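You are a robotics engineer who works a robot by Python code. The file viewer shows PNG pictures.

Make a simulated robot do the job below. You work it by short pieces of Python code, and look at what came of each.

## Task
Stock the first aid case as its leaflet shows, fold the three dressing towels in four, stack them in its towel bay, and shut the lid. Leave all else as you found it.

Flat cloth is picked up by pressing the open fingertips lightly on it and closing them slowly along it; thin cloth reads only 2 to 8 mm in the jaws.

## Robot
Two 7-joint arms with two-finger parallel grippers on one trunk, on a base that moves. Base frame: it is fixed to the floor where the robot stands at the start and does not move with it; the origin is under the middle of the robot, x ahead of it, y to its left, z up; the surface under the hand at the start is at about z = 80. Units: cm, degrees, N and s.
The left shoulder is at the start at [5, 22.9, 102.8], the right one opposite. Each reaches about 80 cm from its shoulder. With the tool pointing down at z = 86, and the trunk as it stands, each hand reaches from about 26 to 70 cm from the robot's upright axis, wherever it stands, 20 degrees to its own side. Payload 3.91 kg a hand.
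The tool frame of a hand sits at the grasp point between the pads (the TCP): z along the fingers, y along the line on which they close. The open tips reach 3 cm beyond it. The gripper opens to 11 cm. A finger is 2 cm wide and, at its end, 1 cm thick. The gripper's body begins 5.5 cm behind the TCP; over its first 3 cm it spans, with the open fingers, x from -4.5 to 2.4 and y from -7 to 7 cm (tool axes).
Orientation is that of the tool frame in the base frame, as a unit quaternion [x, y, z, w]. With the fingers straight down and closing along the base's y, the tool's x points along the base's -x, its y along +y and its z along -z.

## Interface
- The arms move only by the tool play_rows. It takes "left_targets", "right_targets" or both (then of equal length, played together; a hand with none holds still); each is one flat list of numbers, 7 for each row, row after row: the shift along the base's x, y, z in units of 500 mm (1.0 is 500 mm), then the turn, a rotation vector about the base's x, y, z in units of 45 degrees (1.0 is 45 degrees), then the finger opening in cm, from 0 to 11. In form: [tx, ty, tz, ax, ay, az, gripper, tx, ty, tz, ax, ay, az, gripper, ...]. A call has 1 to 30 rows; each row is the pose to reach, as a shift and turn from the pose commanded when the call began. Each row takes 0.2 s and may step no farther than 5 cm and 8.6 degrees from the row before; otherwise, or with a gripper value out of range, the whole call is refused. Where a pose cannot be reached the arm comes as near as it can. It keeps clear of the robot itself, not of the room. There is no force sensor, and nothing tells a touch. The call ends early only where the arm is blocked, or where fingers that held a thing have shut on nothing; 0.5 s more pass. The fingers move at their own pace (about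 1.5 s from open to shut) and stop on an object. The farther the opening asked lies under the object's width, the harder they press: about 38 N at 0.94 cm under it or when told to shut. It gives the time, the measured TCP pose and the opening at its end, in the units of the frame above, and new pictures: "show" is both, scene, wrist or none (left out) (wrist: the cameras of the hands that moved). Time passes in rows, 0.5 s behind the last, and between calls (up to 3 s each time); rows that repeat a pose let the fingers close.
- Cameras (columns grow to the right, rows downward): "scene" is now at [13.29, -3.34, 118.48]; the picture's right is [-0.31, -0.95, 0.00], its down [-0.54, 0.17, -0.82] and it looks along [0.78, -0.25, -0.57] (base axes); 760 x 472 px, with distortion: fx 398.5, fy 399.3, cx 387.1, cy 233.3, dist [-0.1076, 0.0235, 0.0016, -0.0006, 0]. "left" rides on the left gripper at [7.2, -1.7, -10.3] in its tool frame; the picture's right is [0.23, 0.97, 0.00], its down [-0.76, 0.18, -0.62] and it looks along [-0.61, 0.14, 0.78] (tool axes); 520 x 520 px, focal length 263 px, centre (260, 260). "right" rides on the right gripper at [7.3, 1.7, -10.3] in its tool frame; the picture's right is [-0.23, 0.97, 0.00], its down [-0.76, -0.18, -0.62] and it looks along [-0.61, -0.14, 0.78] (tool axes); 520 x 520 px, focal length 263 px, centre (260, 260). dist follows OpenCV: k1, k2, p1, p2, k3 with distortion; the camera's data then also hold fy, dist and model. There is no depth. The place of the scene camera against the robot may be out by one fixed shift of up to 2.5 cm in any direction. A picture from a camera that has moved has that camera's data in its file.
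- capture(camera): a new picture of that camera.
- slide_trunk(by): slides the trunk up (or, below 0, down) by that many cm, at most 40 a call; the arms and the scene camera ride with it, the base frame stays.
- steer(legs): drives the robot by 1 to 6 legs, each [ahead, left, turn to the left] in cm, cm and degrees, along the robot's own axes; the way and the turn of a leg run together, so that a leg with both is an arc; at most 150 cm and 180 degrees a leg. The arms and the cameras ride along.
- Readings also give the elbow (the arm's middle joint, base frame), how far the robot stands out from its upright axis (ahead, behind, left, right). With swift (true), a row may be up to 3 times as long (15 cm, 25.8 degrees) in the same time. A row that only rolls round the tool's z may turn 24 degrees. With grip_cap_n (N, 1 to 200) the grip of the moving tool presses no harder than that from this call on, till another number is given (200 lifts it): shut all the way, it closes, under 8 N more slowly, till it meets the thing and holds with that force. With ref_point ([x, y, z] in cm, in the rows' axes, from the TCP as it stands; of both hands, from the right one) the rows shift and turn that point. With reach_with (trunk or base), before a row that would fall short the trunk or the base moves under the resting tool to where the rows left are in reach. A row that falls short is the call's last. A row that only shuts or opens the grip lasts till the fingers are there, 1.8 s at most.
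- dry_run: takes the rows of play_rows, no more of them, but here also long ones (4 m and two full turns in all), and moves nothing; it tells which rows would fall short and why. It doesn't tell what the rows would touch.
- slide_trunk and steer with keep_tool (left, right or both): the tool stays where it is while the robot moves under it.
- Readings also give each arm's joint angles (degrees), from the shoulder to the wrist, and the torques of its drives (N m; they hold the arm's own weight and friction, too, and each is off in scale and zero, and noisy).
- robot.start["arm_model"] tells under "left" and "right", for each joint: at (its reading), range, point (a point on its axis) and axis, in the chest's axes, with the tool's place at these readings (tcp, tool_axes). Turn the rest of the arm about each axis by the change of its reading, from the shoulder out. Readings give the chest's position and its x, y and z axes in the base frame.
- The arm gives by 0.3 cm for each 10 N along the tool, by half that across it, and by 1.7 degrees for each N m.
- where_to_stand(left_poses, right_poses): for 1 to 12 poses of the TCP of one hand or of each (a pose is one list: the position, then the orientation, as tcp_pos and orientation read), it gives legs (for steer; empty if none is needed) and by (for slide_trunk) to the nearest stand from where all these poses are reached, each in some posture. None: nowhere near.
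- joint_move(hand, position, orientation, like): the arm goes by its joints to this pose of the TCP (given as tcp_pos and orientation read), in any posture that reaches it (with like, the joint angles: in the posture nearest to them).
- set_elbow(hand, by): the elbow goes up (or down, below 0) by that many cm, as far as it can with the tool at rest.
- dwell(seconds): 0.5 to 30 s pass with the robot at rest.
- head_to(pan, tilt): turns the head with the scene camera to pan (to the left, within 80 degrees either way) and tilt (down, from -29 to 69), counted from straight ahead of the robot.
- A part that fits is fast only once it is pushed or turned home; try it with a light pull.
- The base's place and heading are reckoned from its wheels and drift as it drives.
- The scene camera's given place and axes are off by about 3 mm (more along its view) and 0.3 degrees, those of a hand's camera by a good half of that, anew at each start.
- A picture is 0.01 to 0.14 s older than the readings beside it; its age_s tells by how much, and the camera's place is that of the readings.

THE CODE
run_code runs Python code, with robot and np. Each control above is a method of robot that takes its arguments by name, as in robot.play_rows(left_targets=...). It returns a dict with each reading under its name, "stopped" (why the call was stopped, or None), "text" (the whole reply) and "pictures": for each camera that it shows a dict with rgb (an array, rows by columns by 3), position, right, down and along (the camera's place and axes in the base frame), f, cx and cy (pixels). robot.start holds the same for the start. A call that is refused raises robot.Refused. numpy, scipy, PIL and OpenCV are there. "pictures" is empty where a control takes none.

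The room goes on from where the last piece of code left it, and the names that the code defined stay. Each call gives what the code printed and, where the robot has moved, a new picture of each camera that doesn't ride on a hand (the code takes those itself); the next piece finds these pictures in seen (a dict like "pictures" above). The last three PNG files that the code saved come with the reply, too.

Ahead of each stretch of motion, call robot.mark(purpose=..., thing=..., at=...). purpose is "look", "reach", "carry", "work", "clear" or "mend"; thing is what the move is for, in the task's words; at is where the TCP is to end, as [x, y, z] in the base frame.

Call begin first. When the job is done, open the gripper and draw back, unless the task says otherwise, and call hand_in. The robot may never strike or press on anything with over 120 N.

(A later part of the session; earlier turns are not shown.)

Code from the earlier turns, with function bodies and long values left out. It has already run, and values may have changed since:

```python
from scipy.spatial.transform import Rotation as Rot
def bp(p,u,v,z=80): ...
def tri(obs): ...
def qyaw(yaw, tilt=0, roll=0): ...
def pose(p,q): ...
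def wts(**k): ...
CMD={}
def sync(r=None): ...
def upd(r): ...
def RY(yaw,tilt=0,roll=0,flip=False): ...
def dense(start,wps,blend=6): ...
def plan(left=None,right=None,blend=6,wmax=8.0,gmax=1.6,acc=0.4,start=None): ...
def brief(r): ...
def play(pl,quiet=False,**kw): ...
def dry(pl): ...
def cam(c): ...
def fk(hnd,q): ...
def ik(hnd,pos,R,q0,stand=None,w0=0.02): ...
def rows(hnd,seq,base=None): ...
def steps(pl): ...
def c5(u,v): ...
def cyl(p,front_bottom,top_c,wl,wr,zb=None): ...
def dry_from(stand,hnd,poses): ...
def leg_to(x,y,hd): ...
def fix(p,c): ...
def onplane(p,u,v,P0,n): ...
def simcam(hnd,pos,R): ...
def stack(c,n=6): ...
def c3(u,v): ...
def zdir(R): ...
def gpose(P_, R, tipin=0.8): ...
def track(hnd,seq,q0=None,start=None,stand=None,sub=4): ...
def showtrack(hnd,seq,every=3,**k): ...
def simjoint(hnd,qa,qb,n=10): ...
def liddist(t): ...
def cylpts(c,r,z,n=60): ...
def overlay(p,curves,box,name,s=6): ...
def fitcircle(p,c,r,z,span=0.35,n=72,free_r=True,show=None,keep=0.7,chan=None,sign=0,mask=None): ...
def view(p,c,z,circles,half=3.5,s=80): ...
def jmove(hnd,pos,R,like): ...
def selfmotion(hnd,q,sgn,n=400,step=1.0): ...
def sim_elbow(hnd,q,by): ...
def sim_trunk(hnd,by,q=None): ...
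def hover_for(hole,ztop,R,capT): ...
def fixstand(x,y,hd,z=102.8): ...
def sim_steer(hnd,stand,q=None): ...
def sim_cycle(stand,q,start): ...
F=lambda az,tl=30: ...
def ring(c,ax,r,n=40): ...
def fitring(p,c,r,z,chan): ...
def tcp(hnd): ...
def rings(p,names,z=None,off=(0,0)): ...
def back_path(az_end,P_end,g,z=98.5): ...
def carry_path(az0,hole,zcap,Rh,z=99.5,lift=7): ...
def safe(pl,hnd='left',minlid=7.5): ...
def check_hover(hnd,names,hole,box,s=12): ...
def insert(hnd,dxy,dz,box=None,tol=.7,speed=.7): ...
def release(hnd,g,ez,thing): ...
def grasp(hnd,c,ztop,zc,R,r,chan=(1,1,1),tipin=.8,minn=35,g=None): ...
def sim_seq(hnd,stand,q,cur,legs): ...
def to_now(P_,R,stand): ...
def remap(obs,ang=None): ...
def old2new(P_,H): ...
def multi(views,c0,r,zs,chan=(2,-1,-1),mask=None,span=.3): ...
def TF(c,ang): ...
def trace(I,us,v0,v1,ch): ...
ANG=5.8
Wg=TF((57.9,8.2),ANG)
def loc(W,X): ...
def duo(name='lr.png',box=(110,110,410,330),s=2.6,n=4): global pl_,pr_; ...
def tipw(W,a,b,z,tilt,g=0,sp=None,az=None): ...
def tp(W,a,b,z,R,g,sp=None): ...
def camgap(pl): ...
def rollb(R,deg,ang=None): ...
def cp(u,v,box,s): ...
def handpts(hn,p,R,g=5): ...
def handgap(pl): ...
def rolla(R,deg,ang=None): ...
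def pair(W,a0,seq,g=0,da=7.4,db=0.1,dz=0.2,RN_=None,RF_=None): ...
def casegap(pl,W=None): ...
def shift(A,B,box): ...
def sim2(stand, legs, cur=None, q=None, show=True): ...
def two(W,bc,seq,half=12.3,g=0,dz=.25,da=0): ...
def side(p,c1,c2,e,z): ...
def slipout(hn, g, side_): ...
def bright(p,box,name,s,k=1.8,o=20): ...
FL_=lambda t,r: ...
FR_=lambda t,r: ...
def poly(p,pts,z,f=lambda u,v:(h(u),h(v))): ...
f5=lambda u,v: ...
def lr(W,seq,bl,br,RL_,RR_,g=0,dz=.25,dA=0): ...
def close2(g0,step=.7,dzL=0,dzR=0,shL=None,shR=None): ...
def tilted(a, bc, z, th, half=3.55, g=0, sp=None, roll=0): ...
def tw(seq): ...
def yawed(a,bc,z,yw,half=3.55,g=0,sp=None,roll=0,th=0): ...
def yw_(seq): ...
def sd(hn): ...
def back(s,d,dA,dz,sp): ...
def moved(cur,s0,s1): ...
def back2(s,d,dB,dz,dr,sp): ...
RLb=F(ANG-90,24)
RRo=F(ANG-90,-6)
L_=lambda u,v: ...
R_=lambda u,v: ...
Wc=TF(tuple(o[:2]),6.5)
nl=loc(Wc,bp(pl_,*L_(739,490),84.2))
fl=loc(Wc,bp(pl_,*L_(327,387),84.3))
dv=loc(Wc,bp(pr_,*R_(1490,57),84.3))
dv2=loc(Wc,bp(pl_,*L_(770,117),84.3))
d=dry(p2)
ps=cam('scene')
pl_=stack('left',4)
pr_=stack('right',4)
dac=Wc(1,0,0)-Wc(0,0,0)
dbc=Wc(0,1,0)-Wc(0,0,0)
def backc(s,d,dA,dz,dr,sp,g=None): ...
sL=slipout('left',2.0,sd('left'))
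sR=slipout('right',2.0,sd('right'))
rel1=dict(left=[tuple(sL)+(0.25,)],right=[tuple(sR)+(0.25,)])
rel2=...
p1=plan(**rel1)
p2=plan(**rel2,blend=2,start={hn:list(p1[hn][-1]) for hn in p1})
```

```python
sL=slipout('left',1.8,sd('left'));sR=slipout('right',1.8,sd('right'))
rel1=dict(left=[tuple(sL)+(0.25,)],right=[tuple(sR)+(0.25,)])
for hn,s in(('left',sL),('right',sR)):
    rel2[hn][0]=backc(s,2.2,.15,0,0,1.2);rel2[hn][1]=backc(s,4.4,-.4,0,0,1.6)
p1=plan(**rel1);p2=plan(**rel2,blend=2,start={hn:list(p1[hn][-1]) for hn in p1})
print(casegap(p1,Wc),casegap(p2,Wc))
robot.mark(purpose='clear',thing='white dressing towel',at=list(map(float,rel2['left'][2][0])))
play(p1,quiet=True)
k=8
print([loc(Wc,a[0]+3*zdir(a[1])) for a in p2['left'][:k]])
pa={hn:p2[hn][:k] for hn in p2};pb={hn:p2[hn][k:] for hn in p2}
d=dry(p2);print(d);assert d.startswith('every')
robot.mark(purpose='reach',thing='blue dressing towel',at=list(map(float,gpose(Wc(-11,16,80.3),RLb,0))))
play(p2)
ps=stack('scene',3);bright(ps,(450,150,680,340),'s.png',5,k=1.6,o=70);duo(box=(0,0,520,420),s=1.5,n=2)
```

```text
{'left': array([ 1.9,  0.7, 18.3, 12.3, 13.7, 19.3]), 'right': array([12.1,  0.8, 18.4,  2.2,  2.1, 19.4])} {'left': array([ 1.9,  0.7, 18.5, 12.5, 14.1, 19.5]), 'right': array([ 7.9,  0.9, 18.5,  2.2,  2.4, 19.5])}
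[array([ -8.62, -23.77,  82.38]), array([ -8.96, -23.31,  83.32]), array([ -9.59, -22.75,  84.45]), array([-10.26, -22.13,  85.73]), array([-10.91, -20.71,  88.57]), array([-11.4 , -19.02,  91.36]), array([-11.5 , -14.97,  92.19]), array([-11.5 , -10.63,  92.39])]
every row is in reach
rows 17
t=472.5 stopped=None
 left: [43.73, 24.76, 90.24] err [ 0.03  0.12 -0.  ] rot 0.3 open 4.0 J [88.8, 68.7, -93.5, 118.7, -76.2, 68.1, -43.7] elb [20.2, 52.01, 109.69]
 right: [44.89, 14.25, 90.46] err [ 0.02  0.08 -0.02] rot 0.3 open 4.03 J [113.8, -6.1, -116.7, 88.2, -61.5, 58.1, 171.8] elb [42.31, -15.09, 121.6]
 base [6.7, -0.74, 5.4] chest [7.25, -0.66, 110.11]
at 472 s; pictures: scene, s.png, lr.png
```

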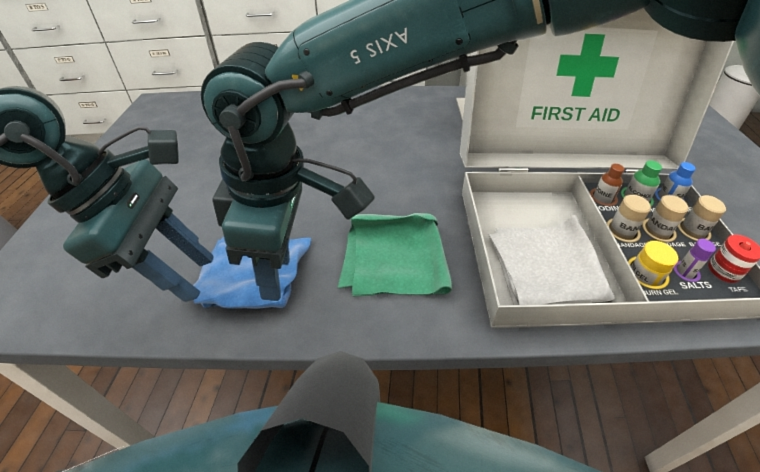

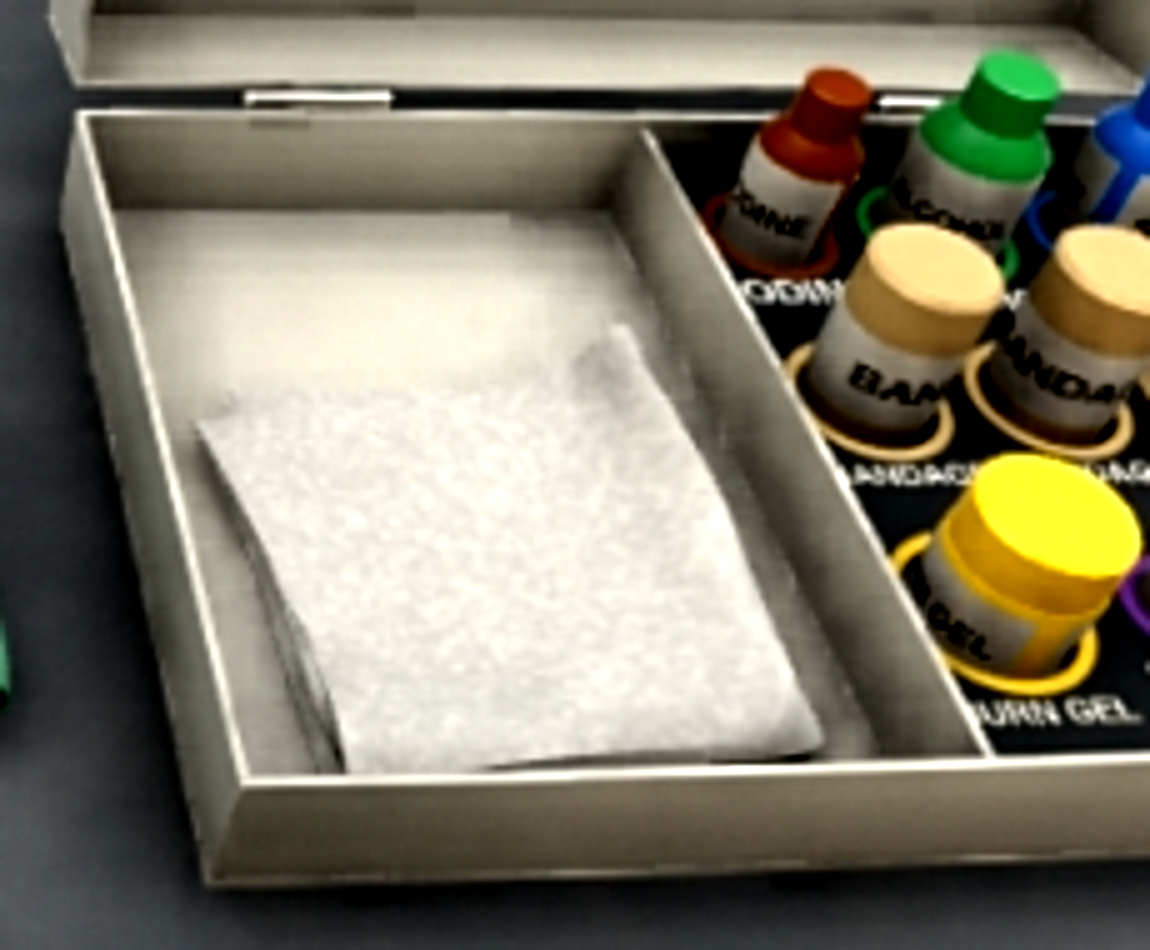

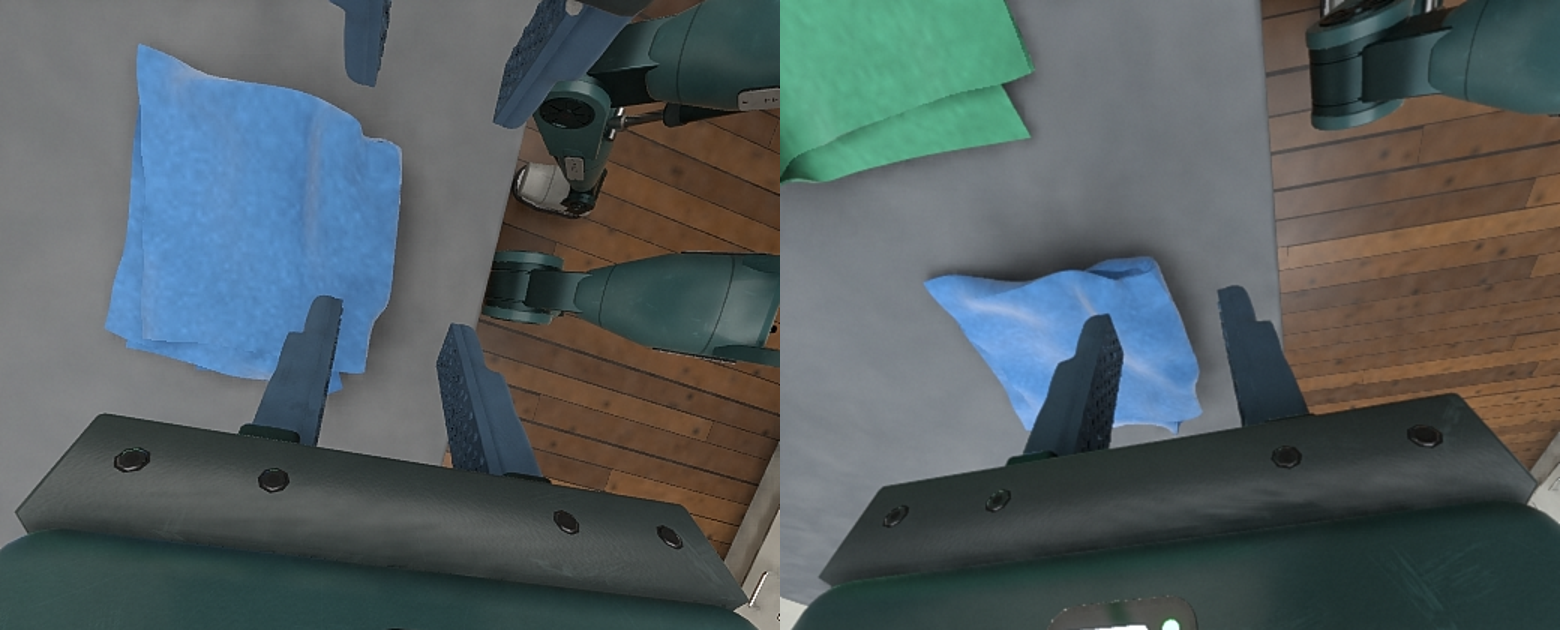

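```python
white_s=ps
for nm,o_ in dict(spineR=[(pl_,*L_(400,146)),(pr_,*R_(1154,259))],spineL=[(pl_,*L_(364,373)),(pr_,*R_(1201,414))],innerL=[(pl_,*L_(341,389)),(pr_,*R_(1180,432))],farR=[(pl_,*L_(138,44)),(pr_,*R_(924,281))],
   mid=[(pl_,*L_(388,302)),(pr_,*R_(1197,385))]).items():
    X,e=tri(o_);print(nm,np.round(loc(Wc,X),1),e)
for nm,uv in dict(spR=(400,150),sp2=(398,230),sp3=(388,302),sp4=(372,330),spL=(364,373),beadR=(360,125),c1=(143,340),c2=(105,328),c3=(127,348)).items():
    print('L',nm,[np.round(loc(Wc,bp(pl_,*L_(*uv),z)),1)[:2].tolist() for z in(80.3,81.3)])
for nm,uv in dict(spR=(1154,259),sp2=(1178,320),sp3=(1197,385),spL=(1201,414),bead=(1085,268)).items():
    print('R',nm,[np.round(loc(Wc,bp(pr_,*R_(*uv),z)),1)[:2].tolist() for z in(80.5,81.5)])
for nm,uv,z in [('c1',(195,425),80.8),('bead',(620,325),82.3),('nr',(822,748),81.5),('nl',(345,770),81.5)]:
    print('white',nm,loc(Wc,bp(ps,450+uv[0]/5,150+uv[1]/5,z)))
bright(pl_,(60,20,300,280),'l.png',4,k=1.5,o=40);bright(pr_,(85,160,300,300),'r.png',5,k=1.5,o=40)
```

```text
spineR [-11.3   7.1  80.8] [0.07, 0.07]
spineL [-11.5  18.4  81.8] [0.08, 0.08]
innerL [-10.1  19.2  82.4] [0.4, 0.4]
farR [ 1.3  5.4 80.1] [0.12, 0.12]
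mid [-11.9  14.5  82.9] [0.09, 0.09]
L spR [[-11.4, 7.1], [-11.4, 7.4]]
L sp2 [[-12.0, 10.8], [-12.0, 11.0]]
L sp3 [[-12.2, 14.6], [-12.2, 14.6]]
L sp4 [[-11.7, 16.2], [-11.6, 16.2]]
L spL [[-11.6, 18.8], [-11.6, 18.6]]
L beadR [[-9.2, 6.4], [-9.3, 6.8]]
L c1 [[0.3, 19.0], [-0.1, 18.8]]
L c2 [[2.2, 18.7], [1.7, 18.5]]
L c3 [[1.1, 19.6], [0.6, 19.4]]
R spR [[-11.2, 7.2], [-11.3, 6.7]]
R sp2 [[-11.5, 11.2], [-11.6, 10.6]]
R sp3 [[-11.5, 16.8], [-11.7, 15.8]]
R spL [[-11.2, 19.8], [-11.4, 18.7]]
R bead [[-7.5, 6.8], [-7.8, 6.3]]
white c1 [  1.09 -21.33  80.8 ]
white bead [  3.79 -35.01  82.3 ]
white nr [-11.52 -35.47  81.5 ]
white nl [-11.82 -22.58  81.5 ]
at 472 s; pictures: l.png, r.png
```

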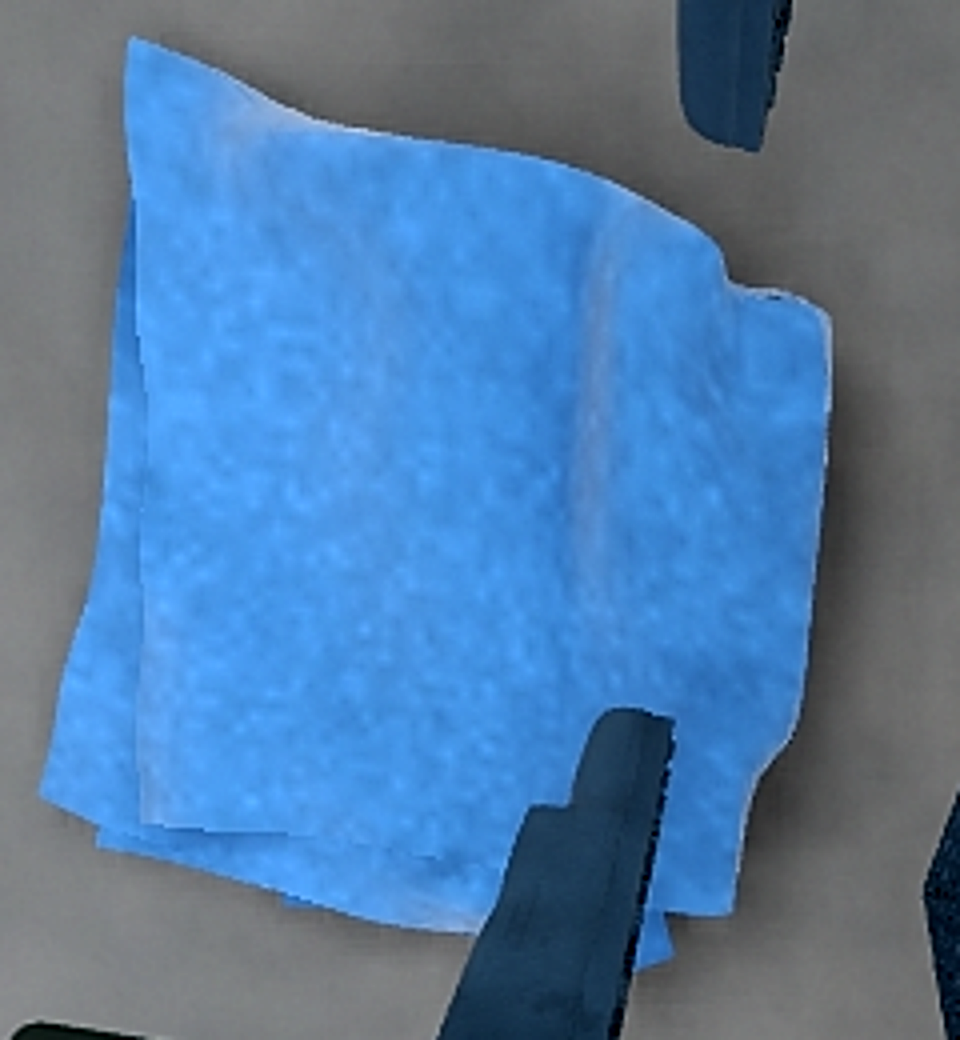

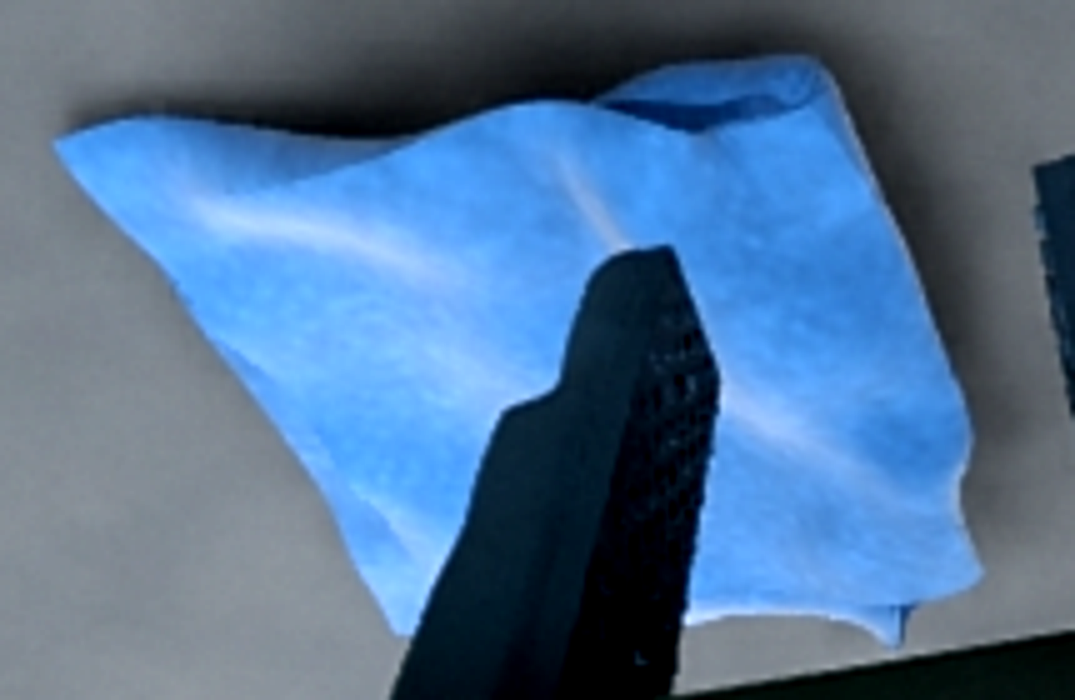

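```python
RLb2=F(ANG-89.3,28);RRo2=F(ANG-87,-7)
blB,brB=16.9,8.6
w=lr(Wc,[(-11.2,0,83.5,-4,2),(-11.0,0,80.15,-4,.7)],blB,brB,RLb2,RRo2,g=4.5,dz=.05,dA=.1)
pl=plan(**w,blend=1)
for hn in pl:
    t=track(hn,pl[hn]);print(hn,t[-1][0].round(),max(a[2] for a in t).round(2))
d=dry(pl);print(handgap(pl).min(),d);assert d.startswith('every') and handgap(pl).min()>2.4
play(pl)
ps=cam('scene');bright(ps,(150,200,350,340),'s.png',6,k=1.5,o=20);duo(box=(60,0,460,340),s=1.9,n=1)
```

```text
left [ 79.  71. -98. 115. -81.  53. -53.] 0.02
right [ 107.  -13. -124.   83.  -69.   49.  172.] 0.01
3.6 every row is in reach
rows 9
t=474.7 stopped=None
 left: [44.44, 26.39, 83.04] err [0.12 0.08 0.25] rot 0.4 open 4.32 J [78.2, 71.0, -96.4, 115.2, -81.3, 53.7, -53.1] elb [18.69, 52.3, 107.4]
 right: [45.52, 16.42, 83.27] err [-0.03  0.11  0.1 ] rot 0.1 open 4.53 J [106.8, -12.7, -123.4, 83.2, -69.3, 49.8, 172.6] elb [42.51, -11.6, 117.71]
 base [6.7, -0.74, 5.4] chest [7.23, -0.67, 110.11]
at 475 s; pictures: scene, s.png, lr.png
```

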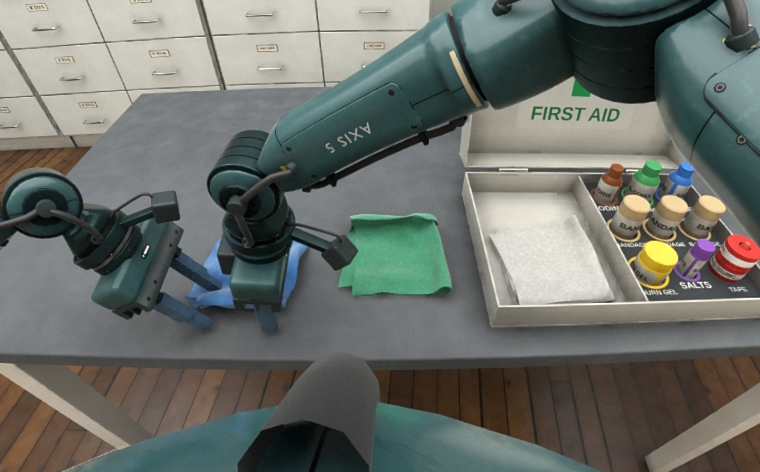

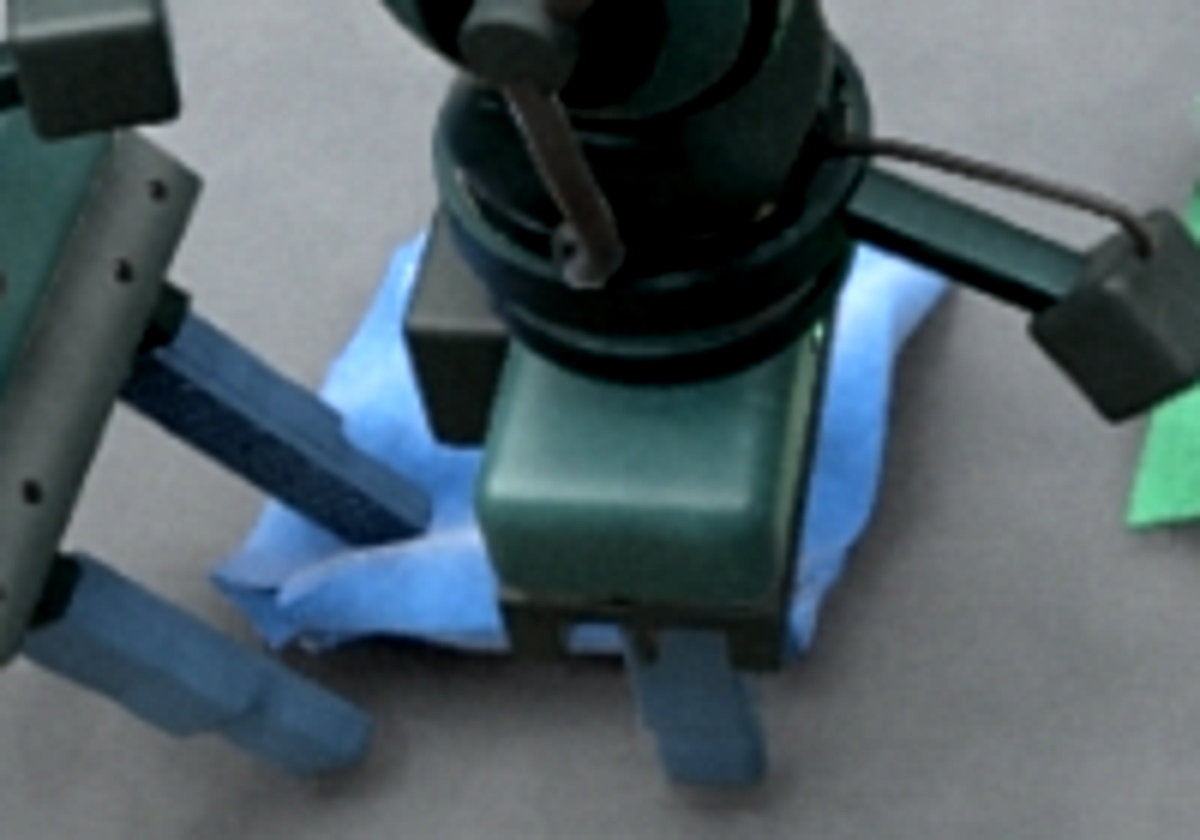

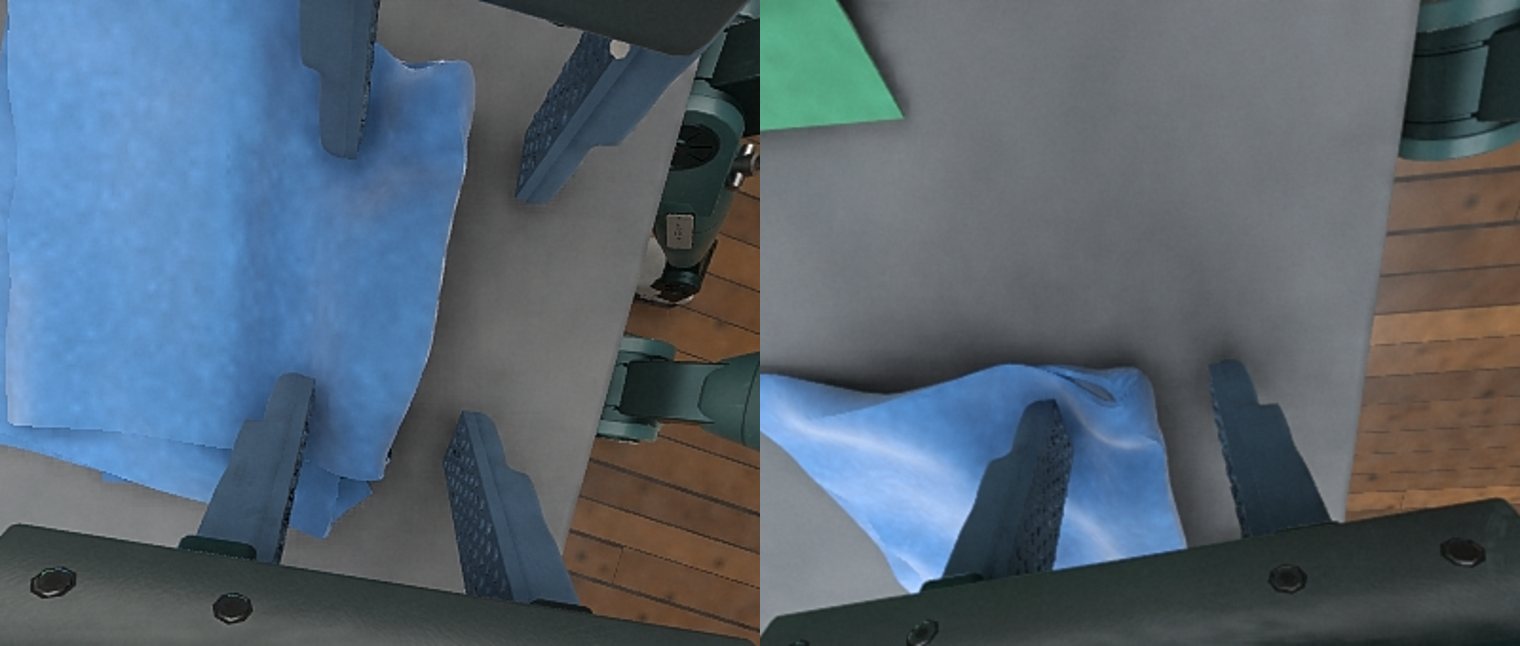

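```python
def close3(g0,shL,shR,dzL=0,dzR=0,gs=None,gend=.6):
    gs=gs or [g0-(g0-1.3)*k/3 for k in(1,2,3)]+[0,0];out={}
    for hn,dz,sh in(('left',dzL,shL),('right',dzR,shR)):
        p,R,_=CMD[hn]
        out[hn]=[(p+[0,0,dz+(.12 if i==len(gs)-1 else 0)]+sh*min(1,(g0-g)/(g0-gend)),R,g) for i,g in enumerate(gs)]
    try: return play(out,quiet=False)
    except RuntimeError: pass
r=close3(4.5,1.85*dac,1.95*dac,dzL=0,dzR=-.15)
duo(box=(60,0,460,340),s=1.9,n=1)
```

```text
rows 5
t=476.0 stopped=None
 left: [46.11, 26.58, 83.17] err [-0.04  0.06  0.26] rot 0.4 open 0.64 J [80.0, 68.5, -97.7, 111.3, -79.1, 54.0, -54.8] elb [19.99, 51.9, 107.6]
 right: [47.38, 16.6, 83.26] err [-0.1   0.07  0.12] rot 0.3 open 0.67 J [105.0, -12.5, -123.4, 79.1, -68.5, 51.1, 169.0] elb [42.7, -11.69, 116.89]
 base [6.7, -0.74, 5.5] chest [7.18, -0.69, 110.21]
at 476 s; pictures: scene, lr.png
```

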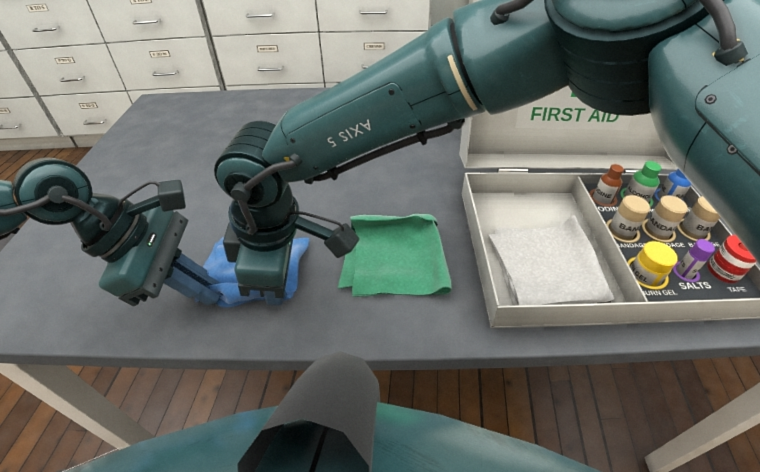

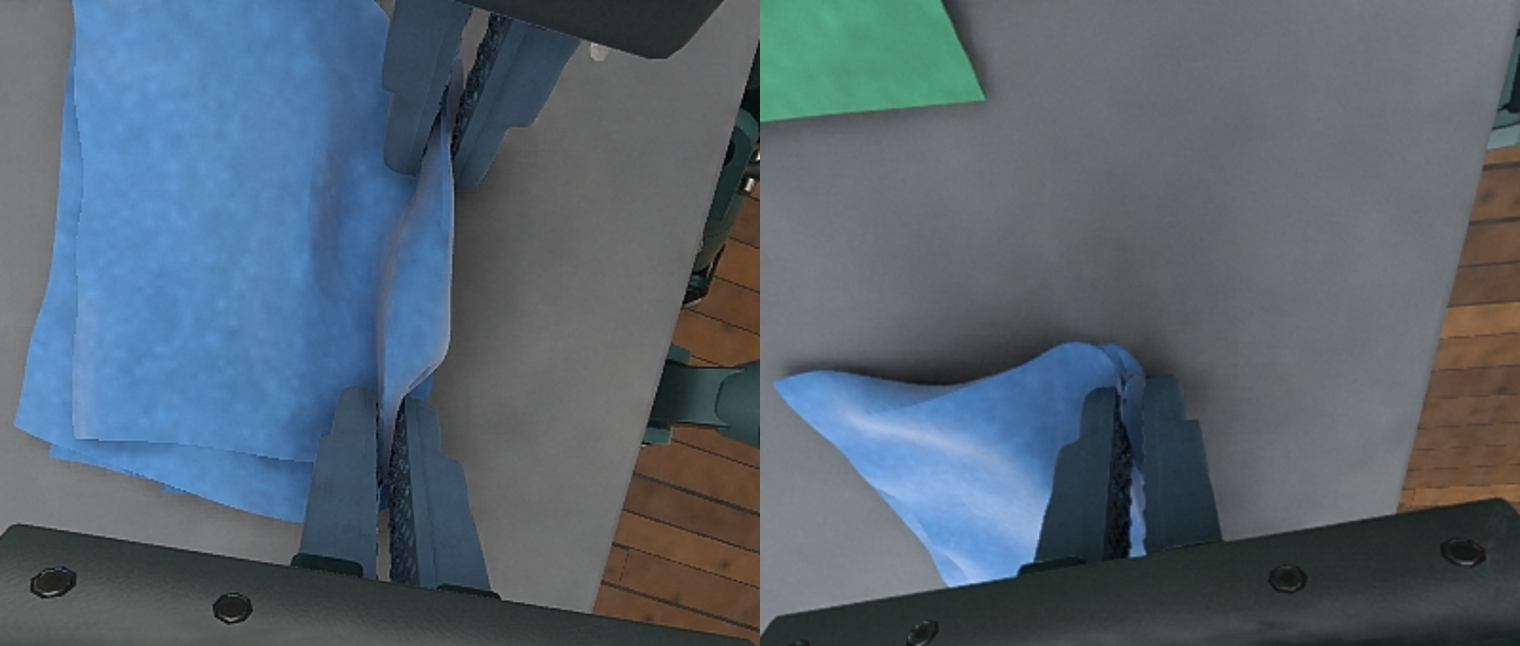

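```python
robot.mark(purpose='carry',thing='blue dressing towel',at=list(map(float,gpose(Wc(-8.5,-24.5,83),rollb(RLb2,-28),0))))
w=lr(Wc,[(-8.8,0,83.5,-5,1.2),(-5.5,-1,90,-7,2),(-2.5,-5,98.5,-9,2.5)],blB,brB,RLb2,RRo2,dz=.0,dA=.2)
pl=plan(**w,blend=2.5)
d=dry(pl);print(handgap(pl).min(),d);assert d.startswith('every') and handgap(pl).min()>2.4
play(pl)
ps=stack('scene',3);bright(ps,(180,90,380,290),'s.png',6,k=1.8,o=10);duo(box=(60,0,460,340),s=1.9,n=1)
```

```text
4.0 every row is in reach
rows 12
t=478.9 stopped=None
 left: [53.13, 22.39, 101.1] err [ 0.03  0.11 -0.01] rot 0.3 open 0.46 J [98.4, 56.3, -87.1, 102.8, -70.2, 72.2, -45.3] elb [25.98, 49.1, 113.0]
 right: [54.39, 12.36, 101.48] err [-0.01  0.07  0.04] rot 0.2 open 0.62 J [120.1, -0.6, -112.3, 76.0, -60.0, 68.4, 154.7] elb [41.41, -18.1, 125.02]
 base [6.7, -0.74, 5.5] chest [7.26, -0.65, 110.16]
at 479 s; pictures: scene, s.png, lr.png
```

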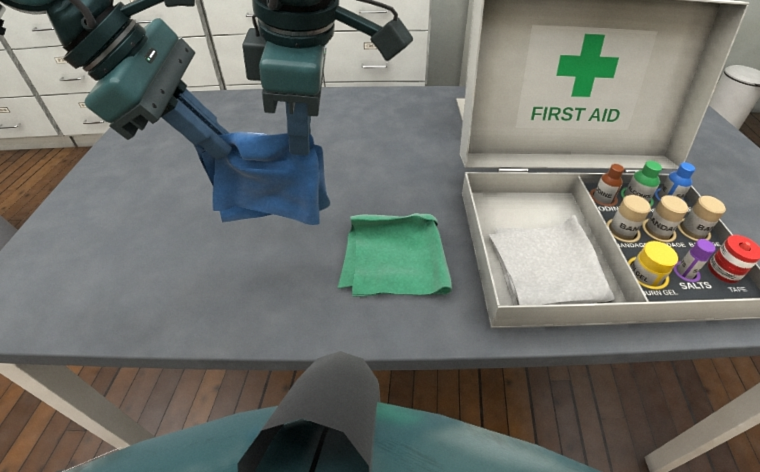

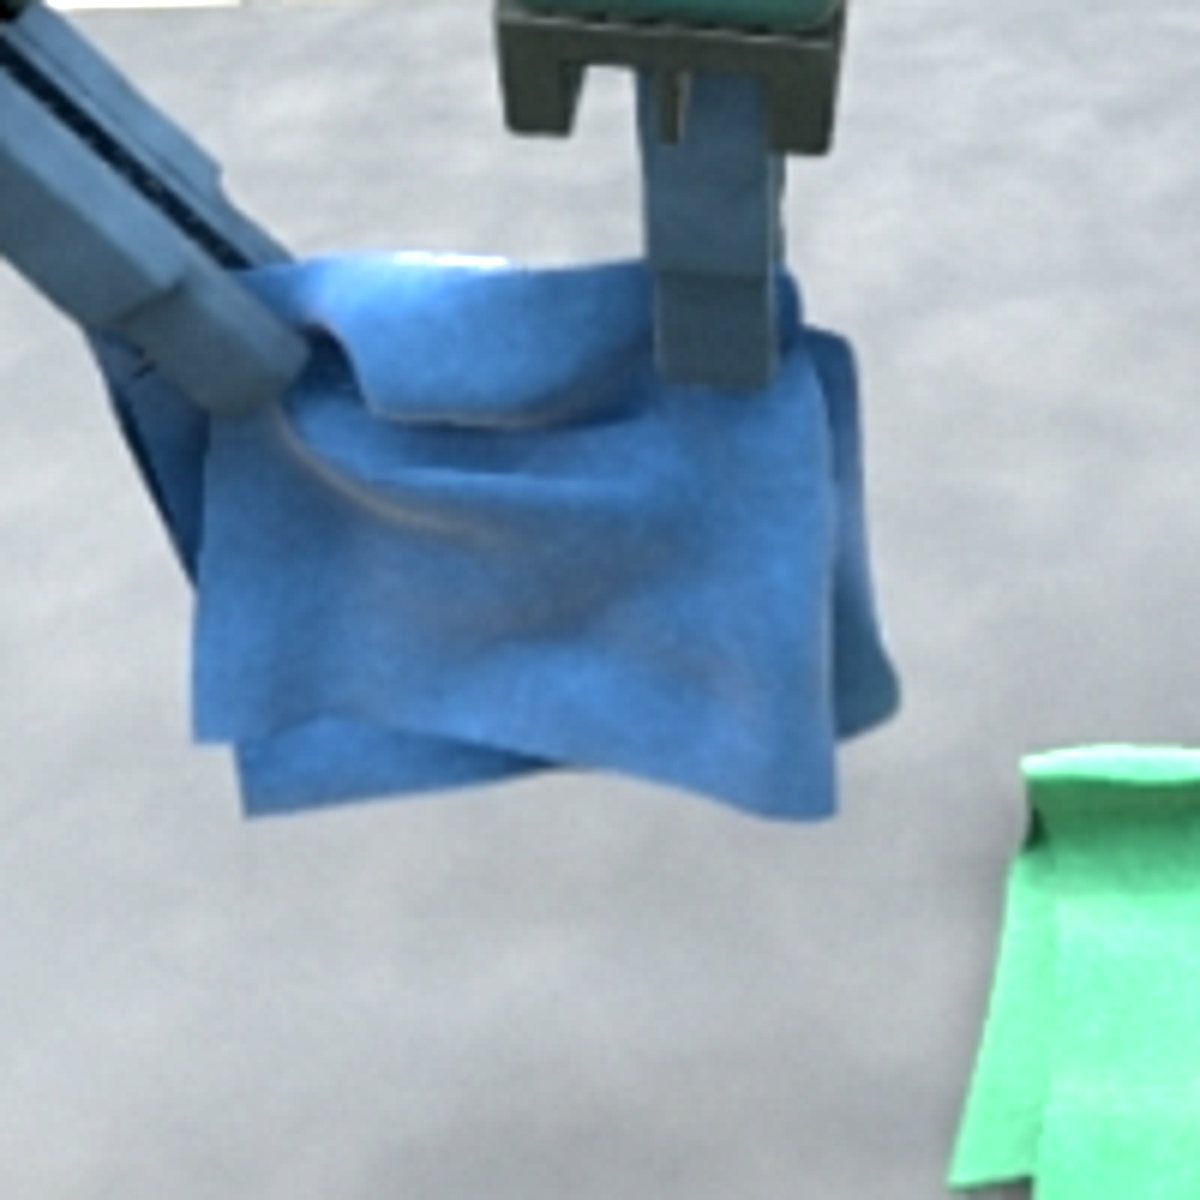

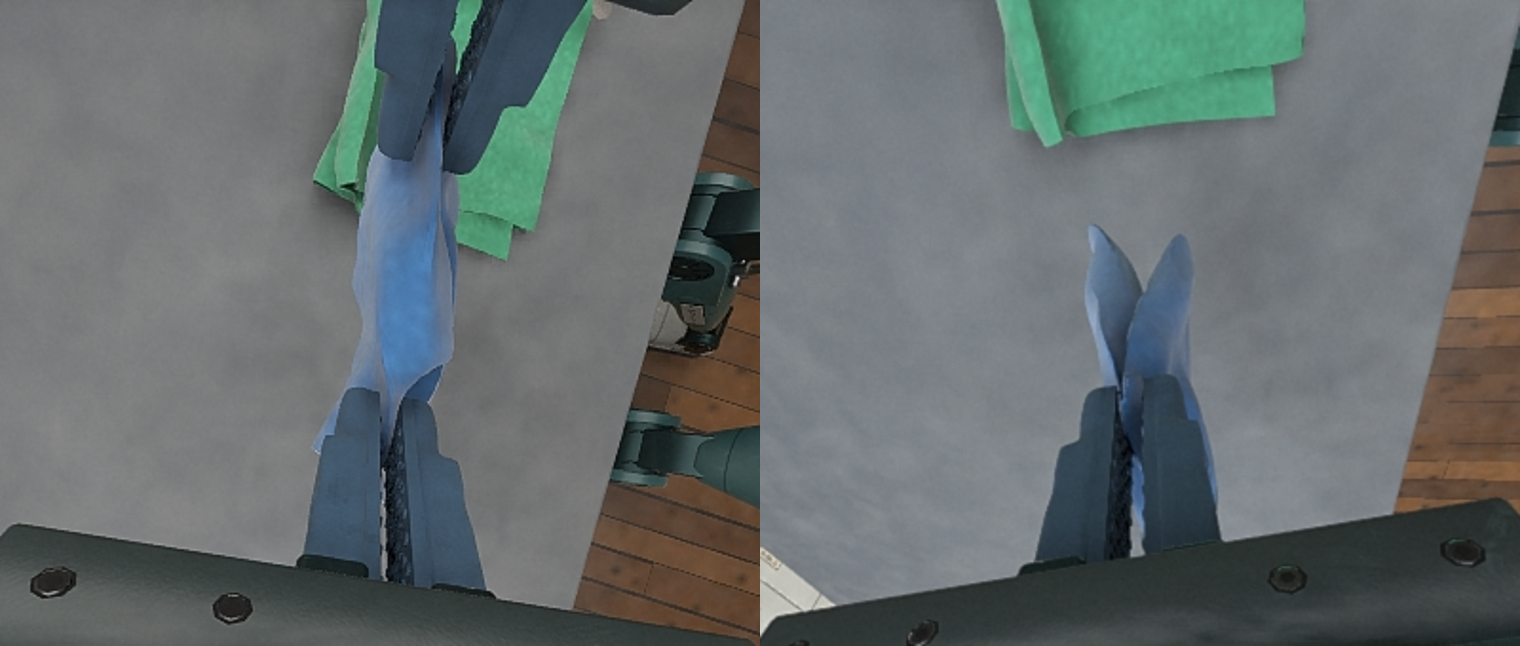

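```python
hang1=(ps,CMD['left'][0].copy()+3*zdir(CMD['left'][1]))
bl,br=-24.2,-32.5
w=lr(Wc,[(1.5,14,100,-13,4),(5.8,0,98.5,-17,3)],bl,br,RLb2,RRo2,dz=0,dA=.2)
pl=plan(**w,blend=4)
for hn in pl:
    t=track(hn,pl[hn]);Q=np.array([a[0] for a in t]);print(hn,Q.min(0).round(),Q.max(0).round(),max(a[2] for a in t).round(2),liddist(t).min())
d=dry(pl);print(handgap(pl).min(),casegap(pl,Wc),d);assert d.startswith('every') and handgap(pl).min()>2.4 and min(v.min() for v in casegap(pl,Wc).values())>4
play(pl)
ps=stack('scene',5);bright(ps,(470,80,640,230),'s.png',7,k=1.9,o=10);duo(box=(60,0,460,340),s=1.9,n=2)
```

```text
left [ 99.  -8. -91.  53. -82.  61. -43.] [101.  54. -87. 103. -71.  71. -26.] 0.01 19.9
right [ 121.    2. -122.   78.  -70.   67.  118.] [ 125.   46. -113.   92.  -61.   68.  154.] 0.01 19.6
4.0 {'left': array([13.8, 21.4, 14.8, 18.7, 17. ,  7.6]), 'right': array([15.1, 20.2, 15.1, 14.2, 10.9,  8.1])} every row is in reach
rows 12
t=483.9 stopped=None
 left: [65.11, -12.64, 101.03] err [0.04 0.05 0.  ] rot 0.1 open 0.46 J [98.4, -8.5, -89.7, 51.9, -82.8, 61.8, -32.9] elb [40.51, 19.12, 114.5]
 right: [66.39, -22.64, 101.35] err [ 0.06  0.04 -0.  ] rot 0.4 open 0.62 J [121.9, 46.5, -121.5, 84.8, -70.5, 67.3, 117.8] elb [36.29, -42.22, 121.2]
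 base [6.7, -0.74, 5.5] chest [7.26, -0.66, 110.12]
at 484 s; pictures: scene, s.png, lr.png
```

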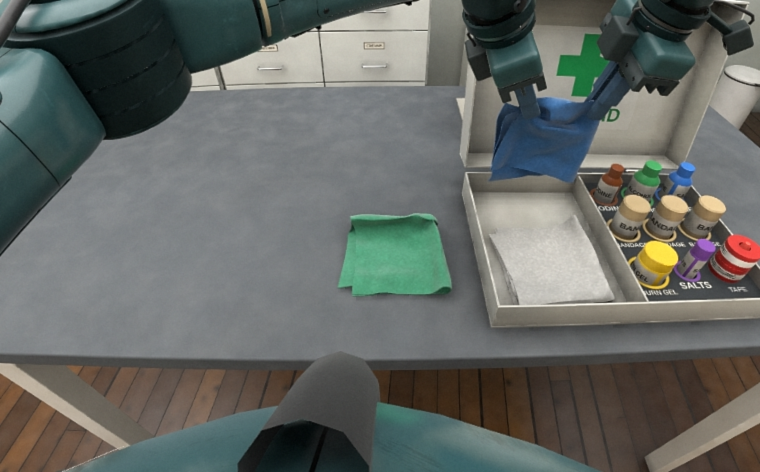

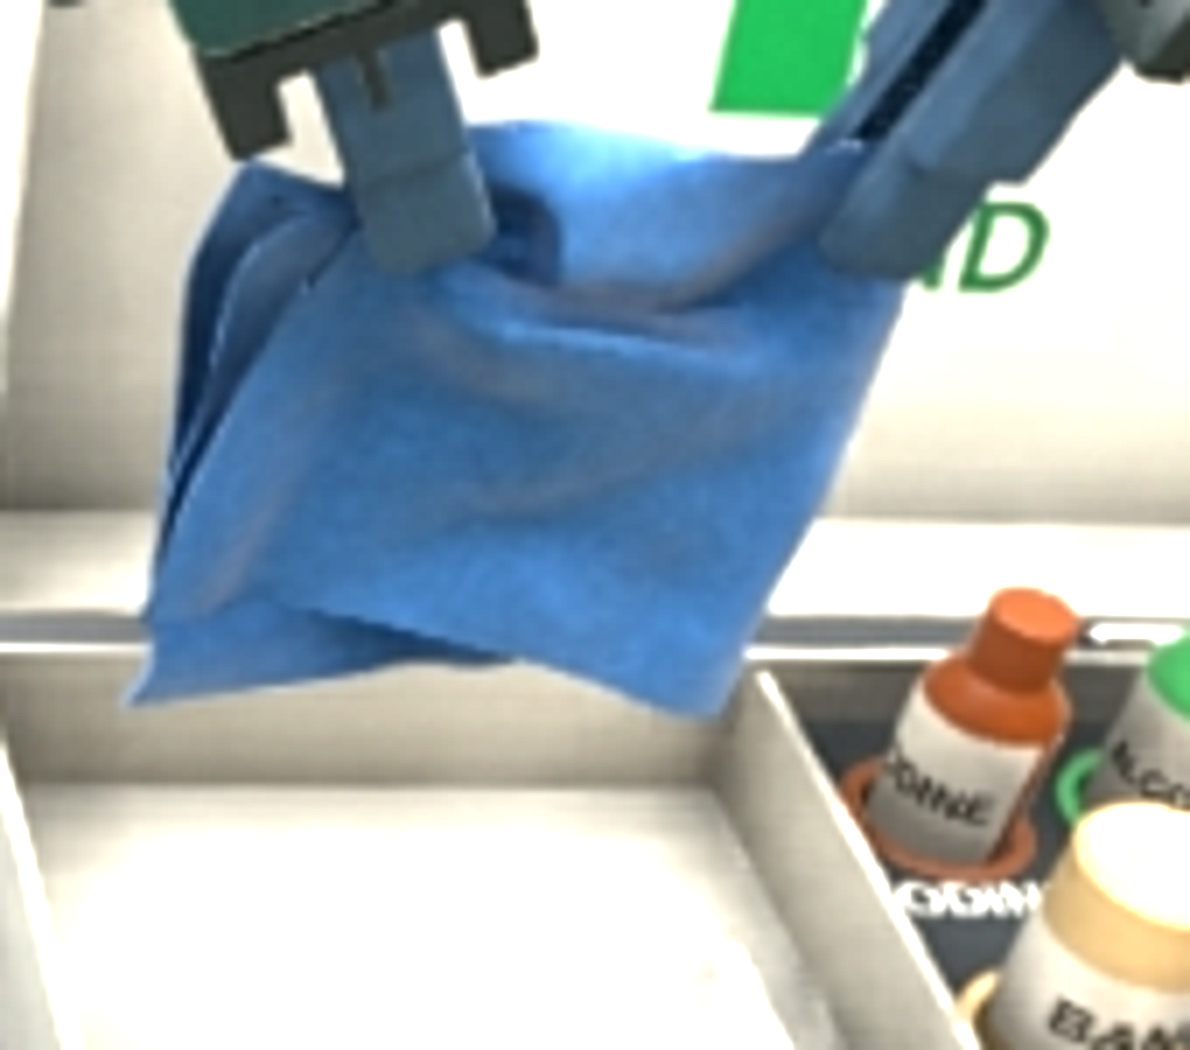

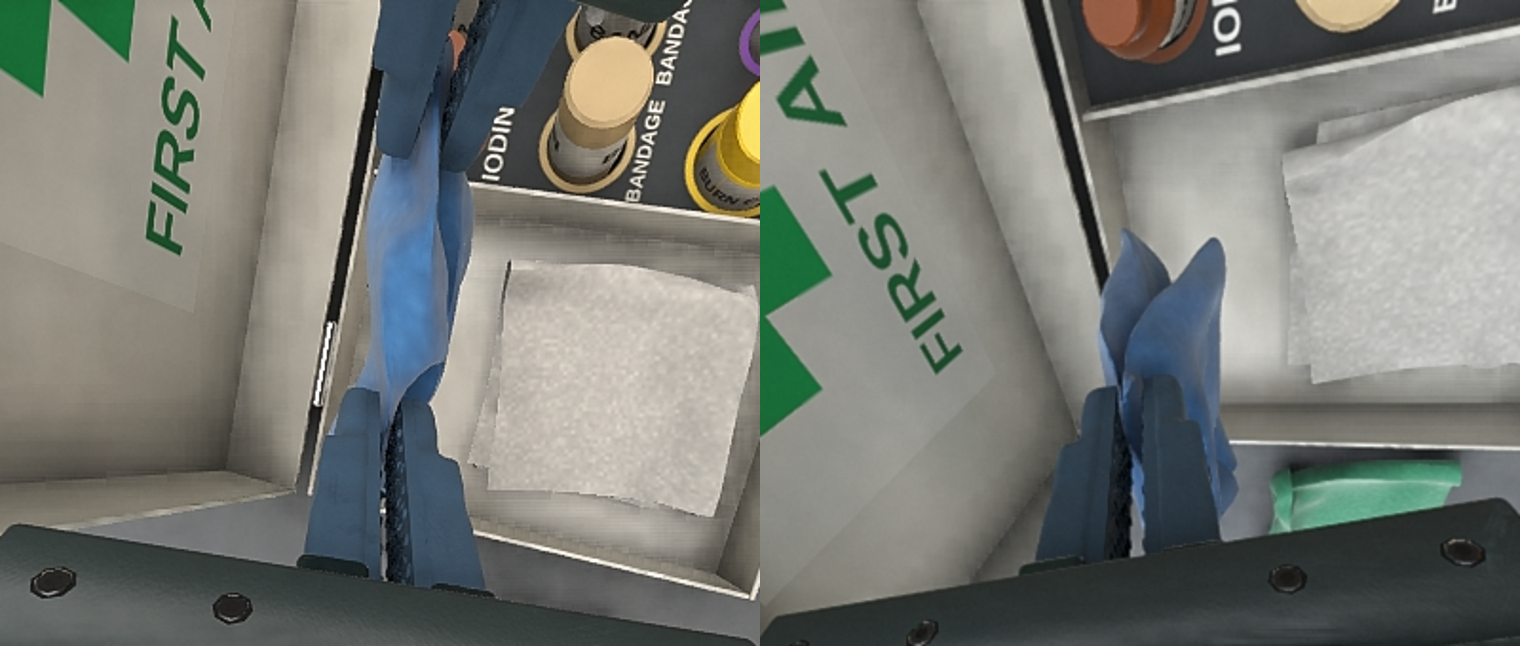

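```python
D_=lambda u,v:(60+u/1.9,v/1.9);E_=lambda u,v:(60+(u-760)/1.9,v/1.9)
p0,t0=hang1;t1=CMD['left'][0]+3*zdir(CMD['left'][1]);p0s=dict(p0);p0s['position']=np.array(p0['position'])+t1-t0
print('tip',loc(Wc,t1))
for nm,a_,b_,c_ in [('near outer',(193,742),(143,622),(1236,458)),('near inner',(247,818),(130,706),(1237,497)),('near bead',(835,820),(718,714),(1217,238))]:
    o1=(p0s,180+a_[0]/6,90+a_[1]/6);o2=(ps,470+b_[0]/7,80+b_[1]/7);o3=(pr_,*E_(*c_))
    X,e=tri([o1,o2]);X2,e2=tri([o2,o3]);print(nm,loc(Wc,X),e,loc(Wc,X2),e2)
for nm,a_,b_ in [('w c1',(488,489),(1313,382)),('w c2',(470,462),(1288,365)),('w bead',(511,261),(1284,153))]:
    X,e=tri([(pl_,*D_(*a_)),(pr_,*E_(*b_))]);print(nm,loc(Wc,X),e)
X,e=tri([(pl_,*D_(712,516)),(white_s,450+345/5,150+772/5)]);print('w nl',loc(Wc,X),e)
X,e=tri([(pl_,*D_(755,288)),(white_s,450+822/5,150+748/5)]);print('w nr',loc(Wc,X),e)
```

```text
tip [  5.8 -24.2  98.5]
near outer [  4.28 -20.45  90.4 ] [0.13, 0.13] [  5.39 -21.23  89.1 ] [0.63, 0.63]
near inner [  4.71 -20.73  87.9 ] [0.2, 0.2] [  4.34 -19.95  89.38] [0.85, 0.85]
near bead [  4.82 -33.42  87.61] [0.24, 0.24] [  5.26 -33.4   87.7 ] [0.14, 0.14]
w c1 [  1.21 -20.96  80.31] [0.12, 0.12]
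w c2 [  2.79 -22.45  80.57] [0.08, 0.08]
w bead [  3.16 -34.59  81.54] [0.07, 0.07]
w nl [-11.67 -22.54  81.26] [0.13, 0.13]
w nr [-10.69 -35.91  80.32] [0.36, 0.36]
at 484 s; pictures: none, as the robot has not moved
```

```python
w2=lr(Wc,[(6.0,0,94.3,-20,1.8),(5.3,0,92.4,-21,1.2),(0.4,0,90.2,-24,1.8),(-6.0,0,84.6,-30,1.5),(-7.8,0,82.9,-32,1.),(-8.7,0,82.5,-32,.7)],bl,br,RLb2,RRo2,dz=.1,dA=.2)
p2=plan(**w2,blend=1.5)
for hn in p2:
    t=track(hn,p2[hn]);Q=np.array([a[0] for a in t]);print(hn,Q.min(0).round(),Q.max(0).round(),max(a[2] for a in t).round(2),liddist(t).min())
cg=casegap(p2,Wc);d=dry(p2);print(cg,handgap(p2).min(),d)
assert d.startswith('every') and min(v.min() for v in cg.values())>=.6 and cg['right'][4]>1.4
play(p2)
ps=cam('scene');duo(box=(0,0,520,420),s=1.5,n=2)
```

```text
left [  90.   -8. -111.   54. -137.   47.  -32.] [ 98.  -2. -91.  97. -84.  60.  27.] 0.01 19.6
right [ 115.   47. -138.   86. -131.   46.  119.] [ 122.   73. -122.  131.  -72.   66.  159.] 0.02 19.0
{'left': array([ 1.9,  1. ,  9.8, 12.1, 13.7,  7.1]), 'right': array([11.3,  1.2, 10.1,  3.2,  3.2,  7.3])} 4.0 every row is in reach
rows 19
t=488.4 stopped=None
 left: [50.1, -14.36, 84.7] err [ 0.06  0.03 -0.04] rot 0.4 open 0.46 J [89.9, -3.7, -110.6, 96.9, -136.7, 52.3, 26.0] elb [41.01, 21.91, 109.4]
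 right: [51.16, -24.33, 85.11] err [-0.06  0.06 -0.03] rot 0.2 open 0.62 J [100.5, 76.8, -121.9, 131.3, -130.9, 50.7, 154.8] elb [26.32, -51.71, 110.71]
 base [6.7, -0.74, 5.5] chest [7.26, -0.67, 110.14]
at 488 s; pictures: scene, lr.png
```

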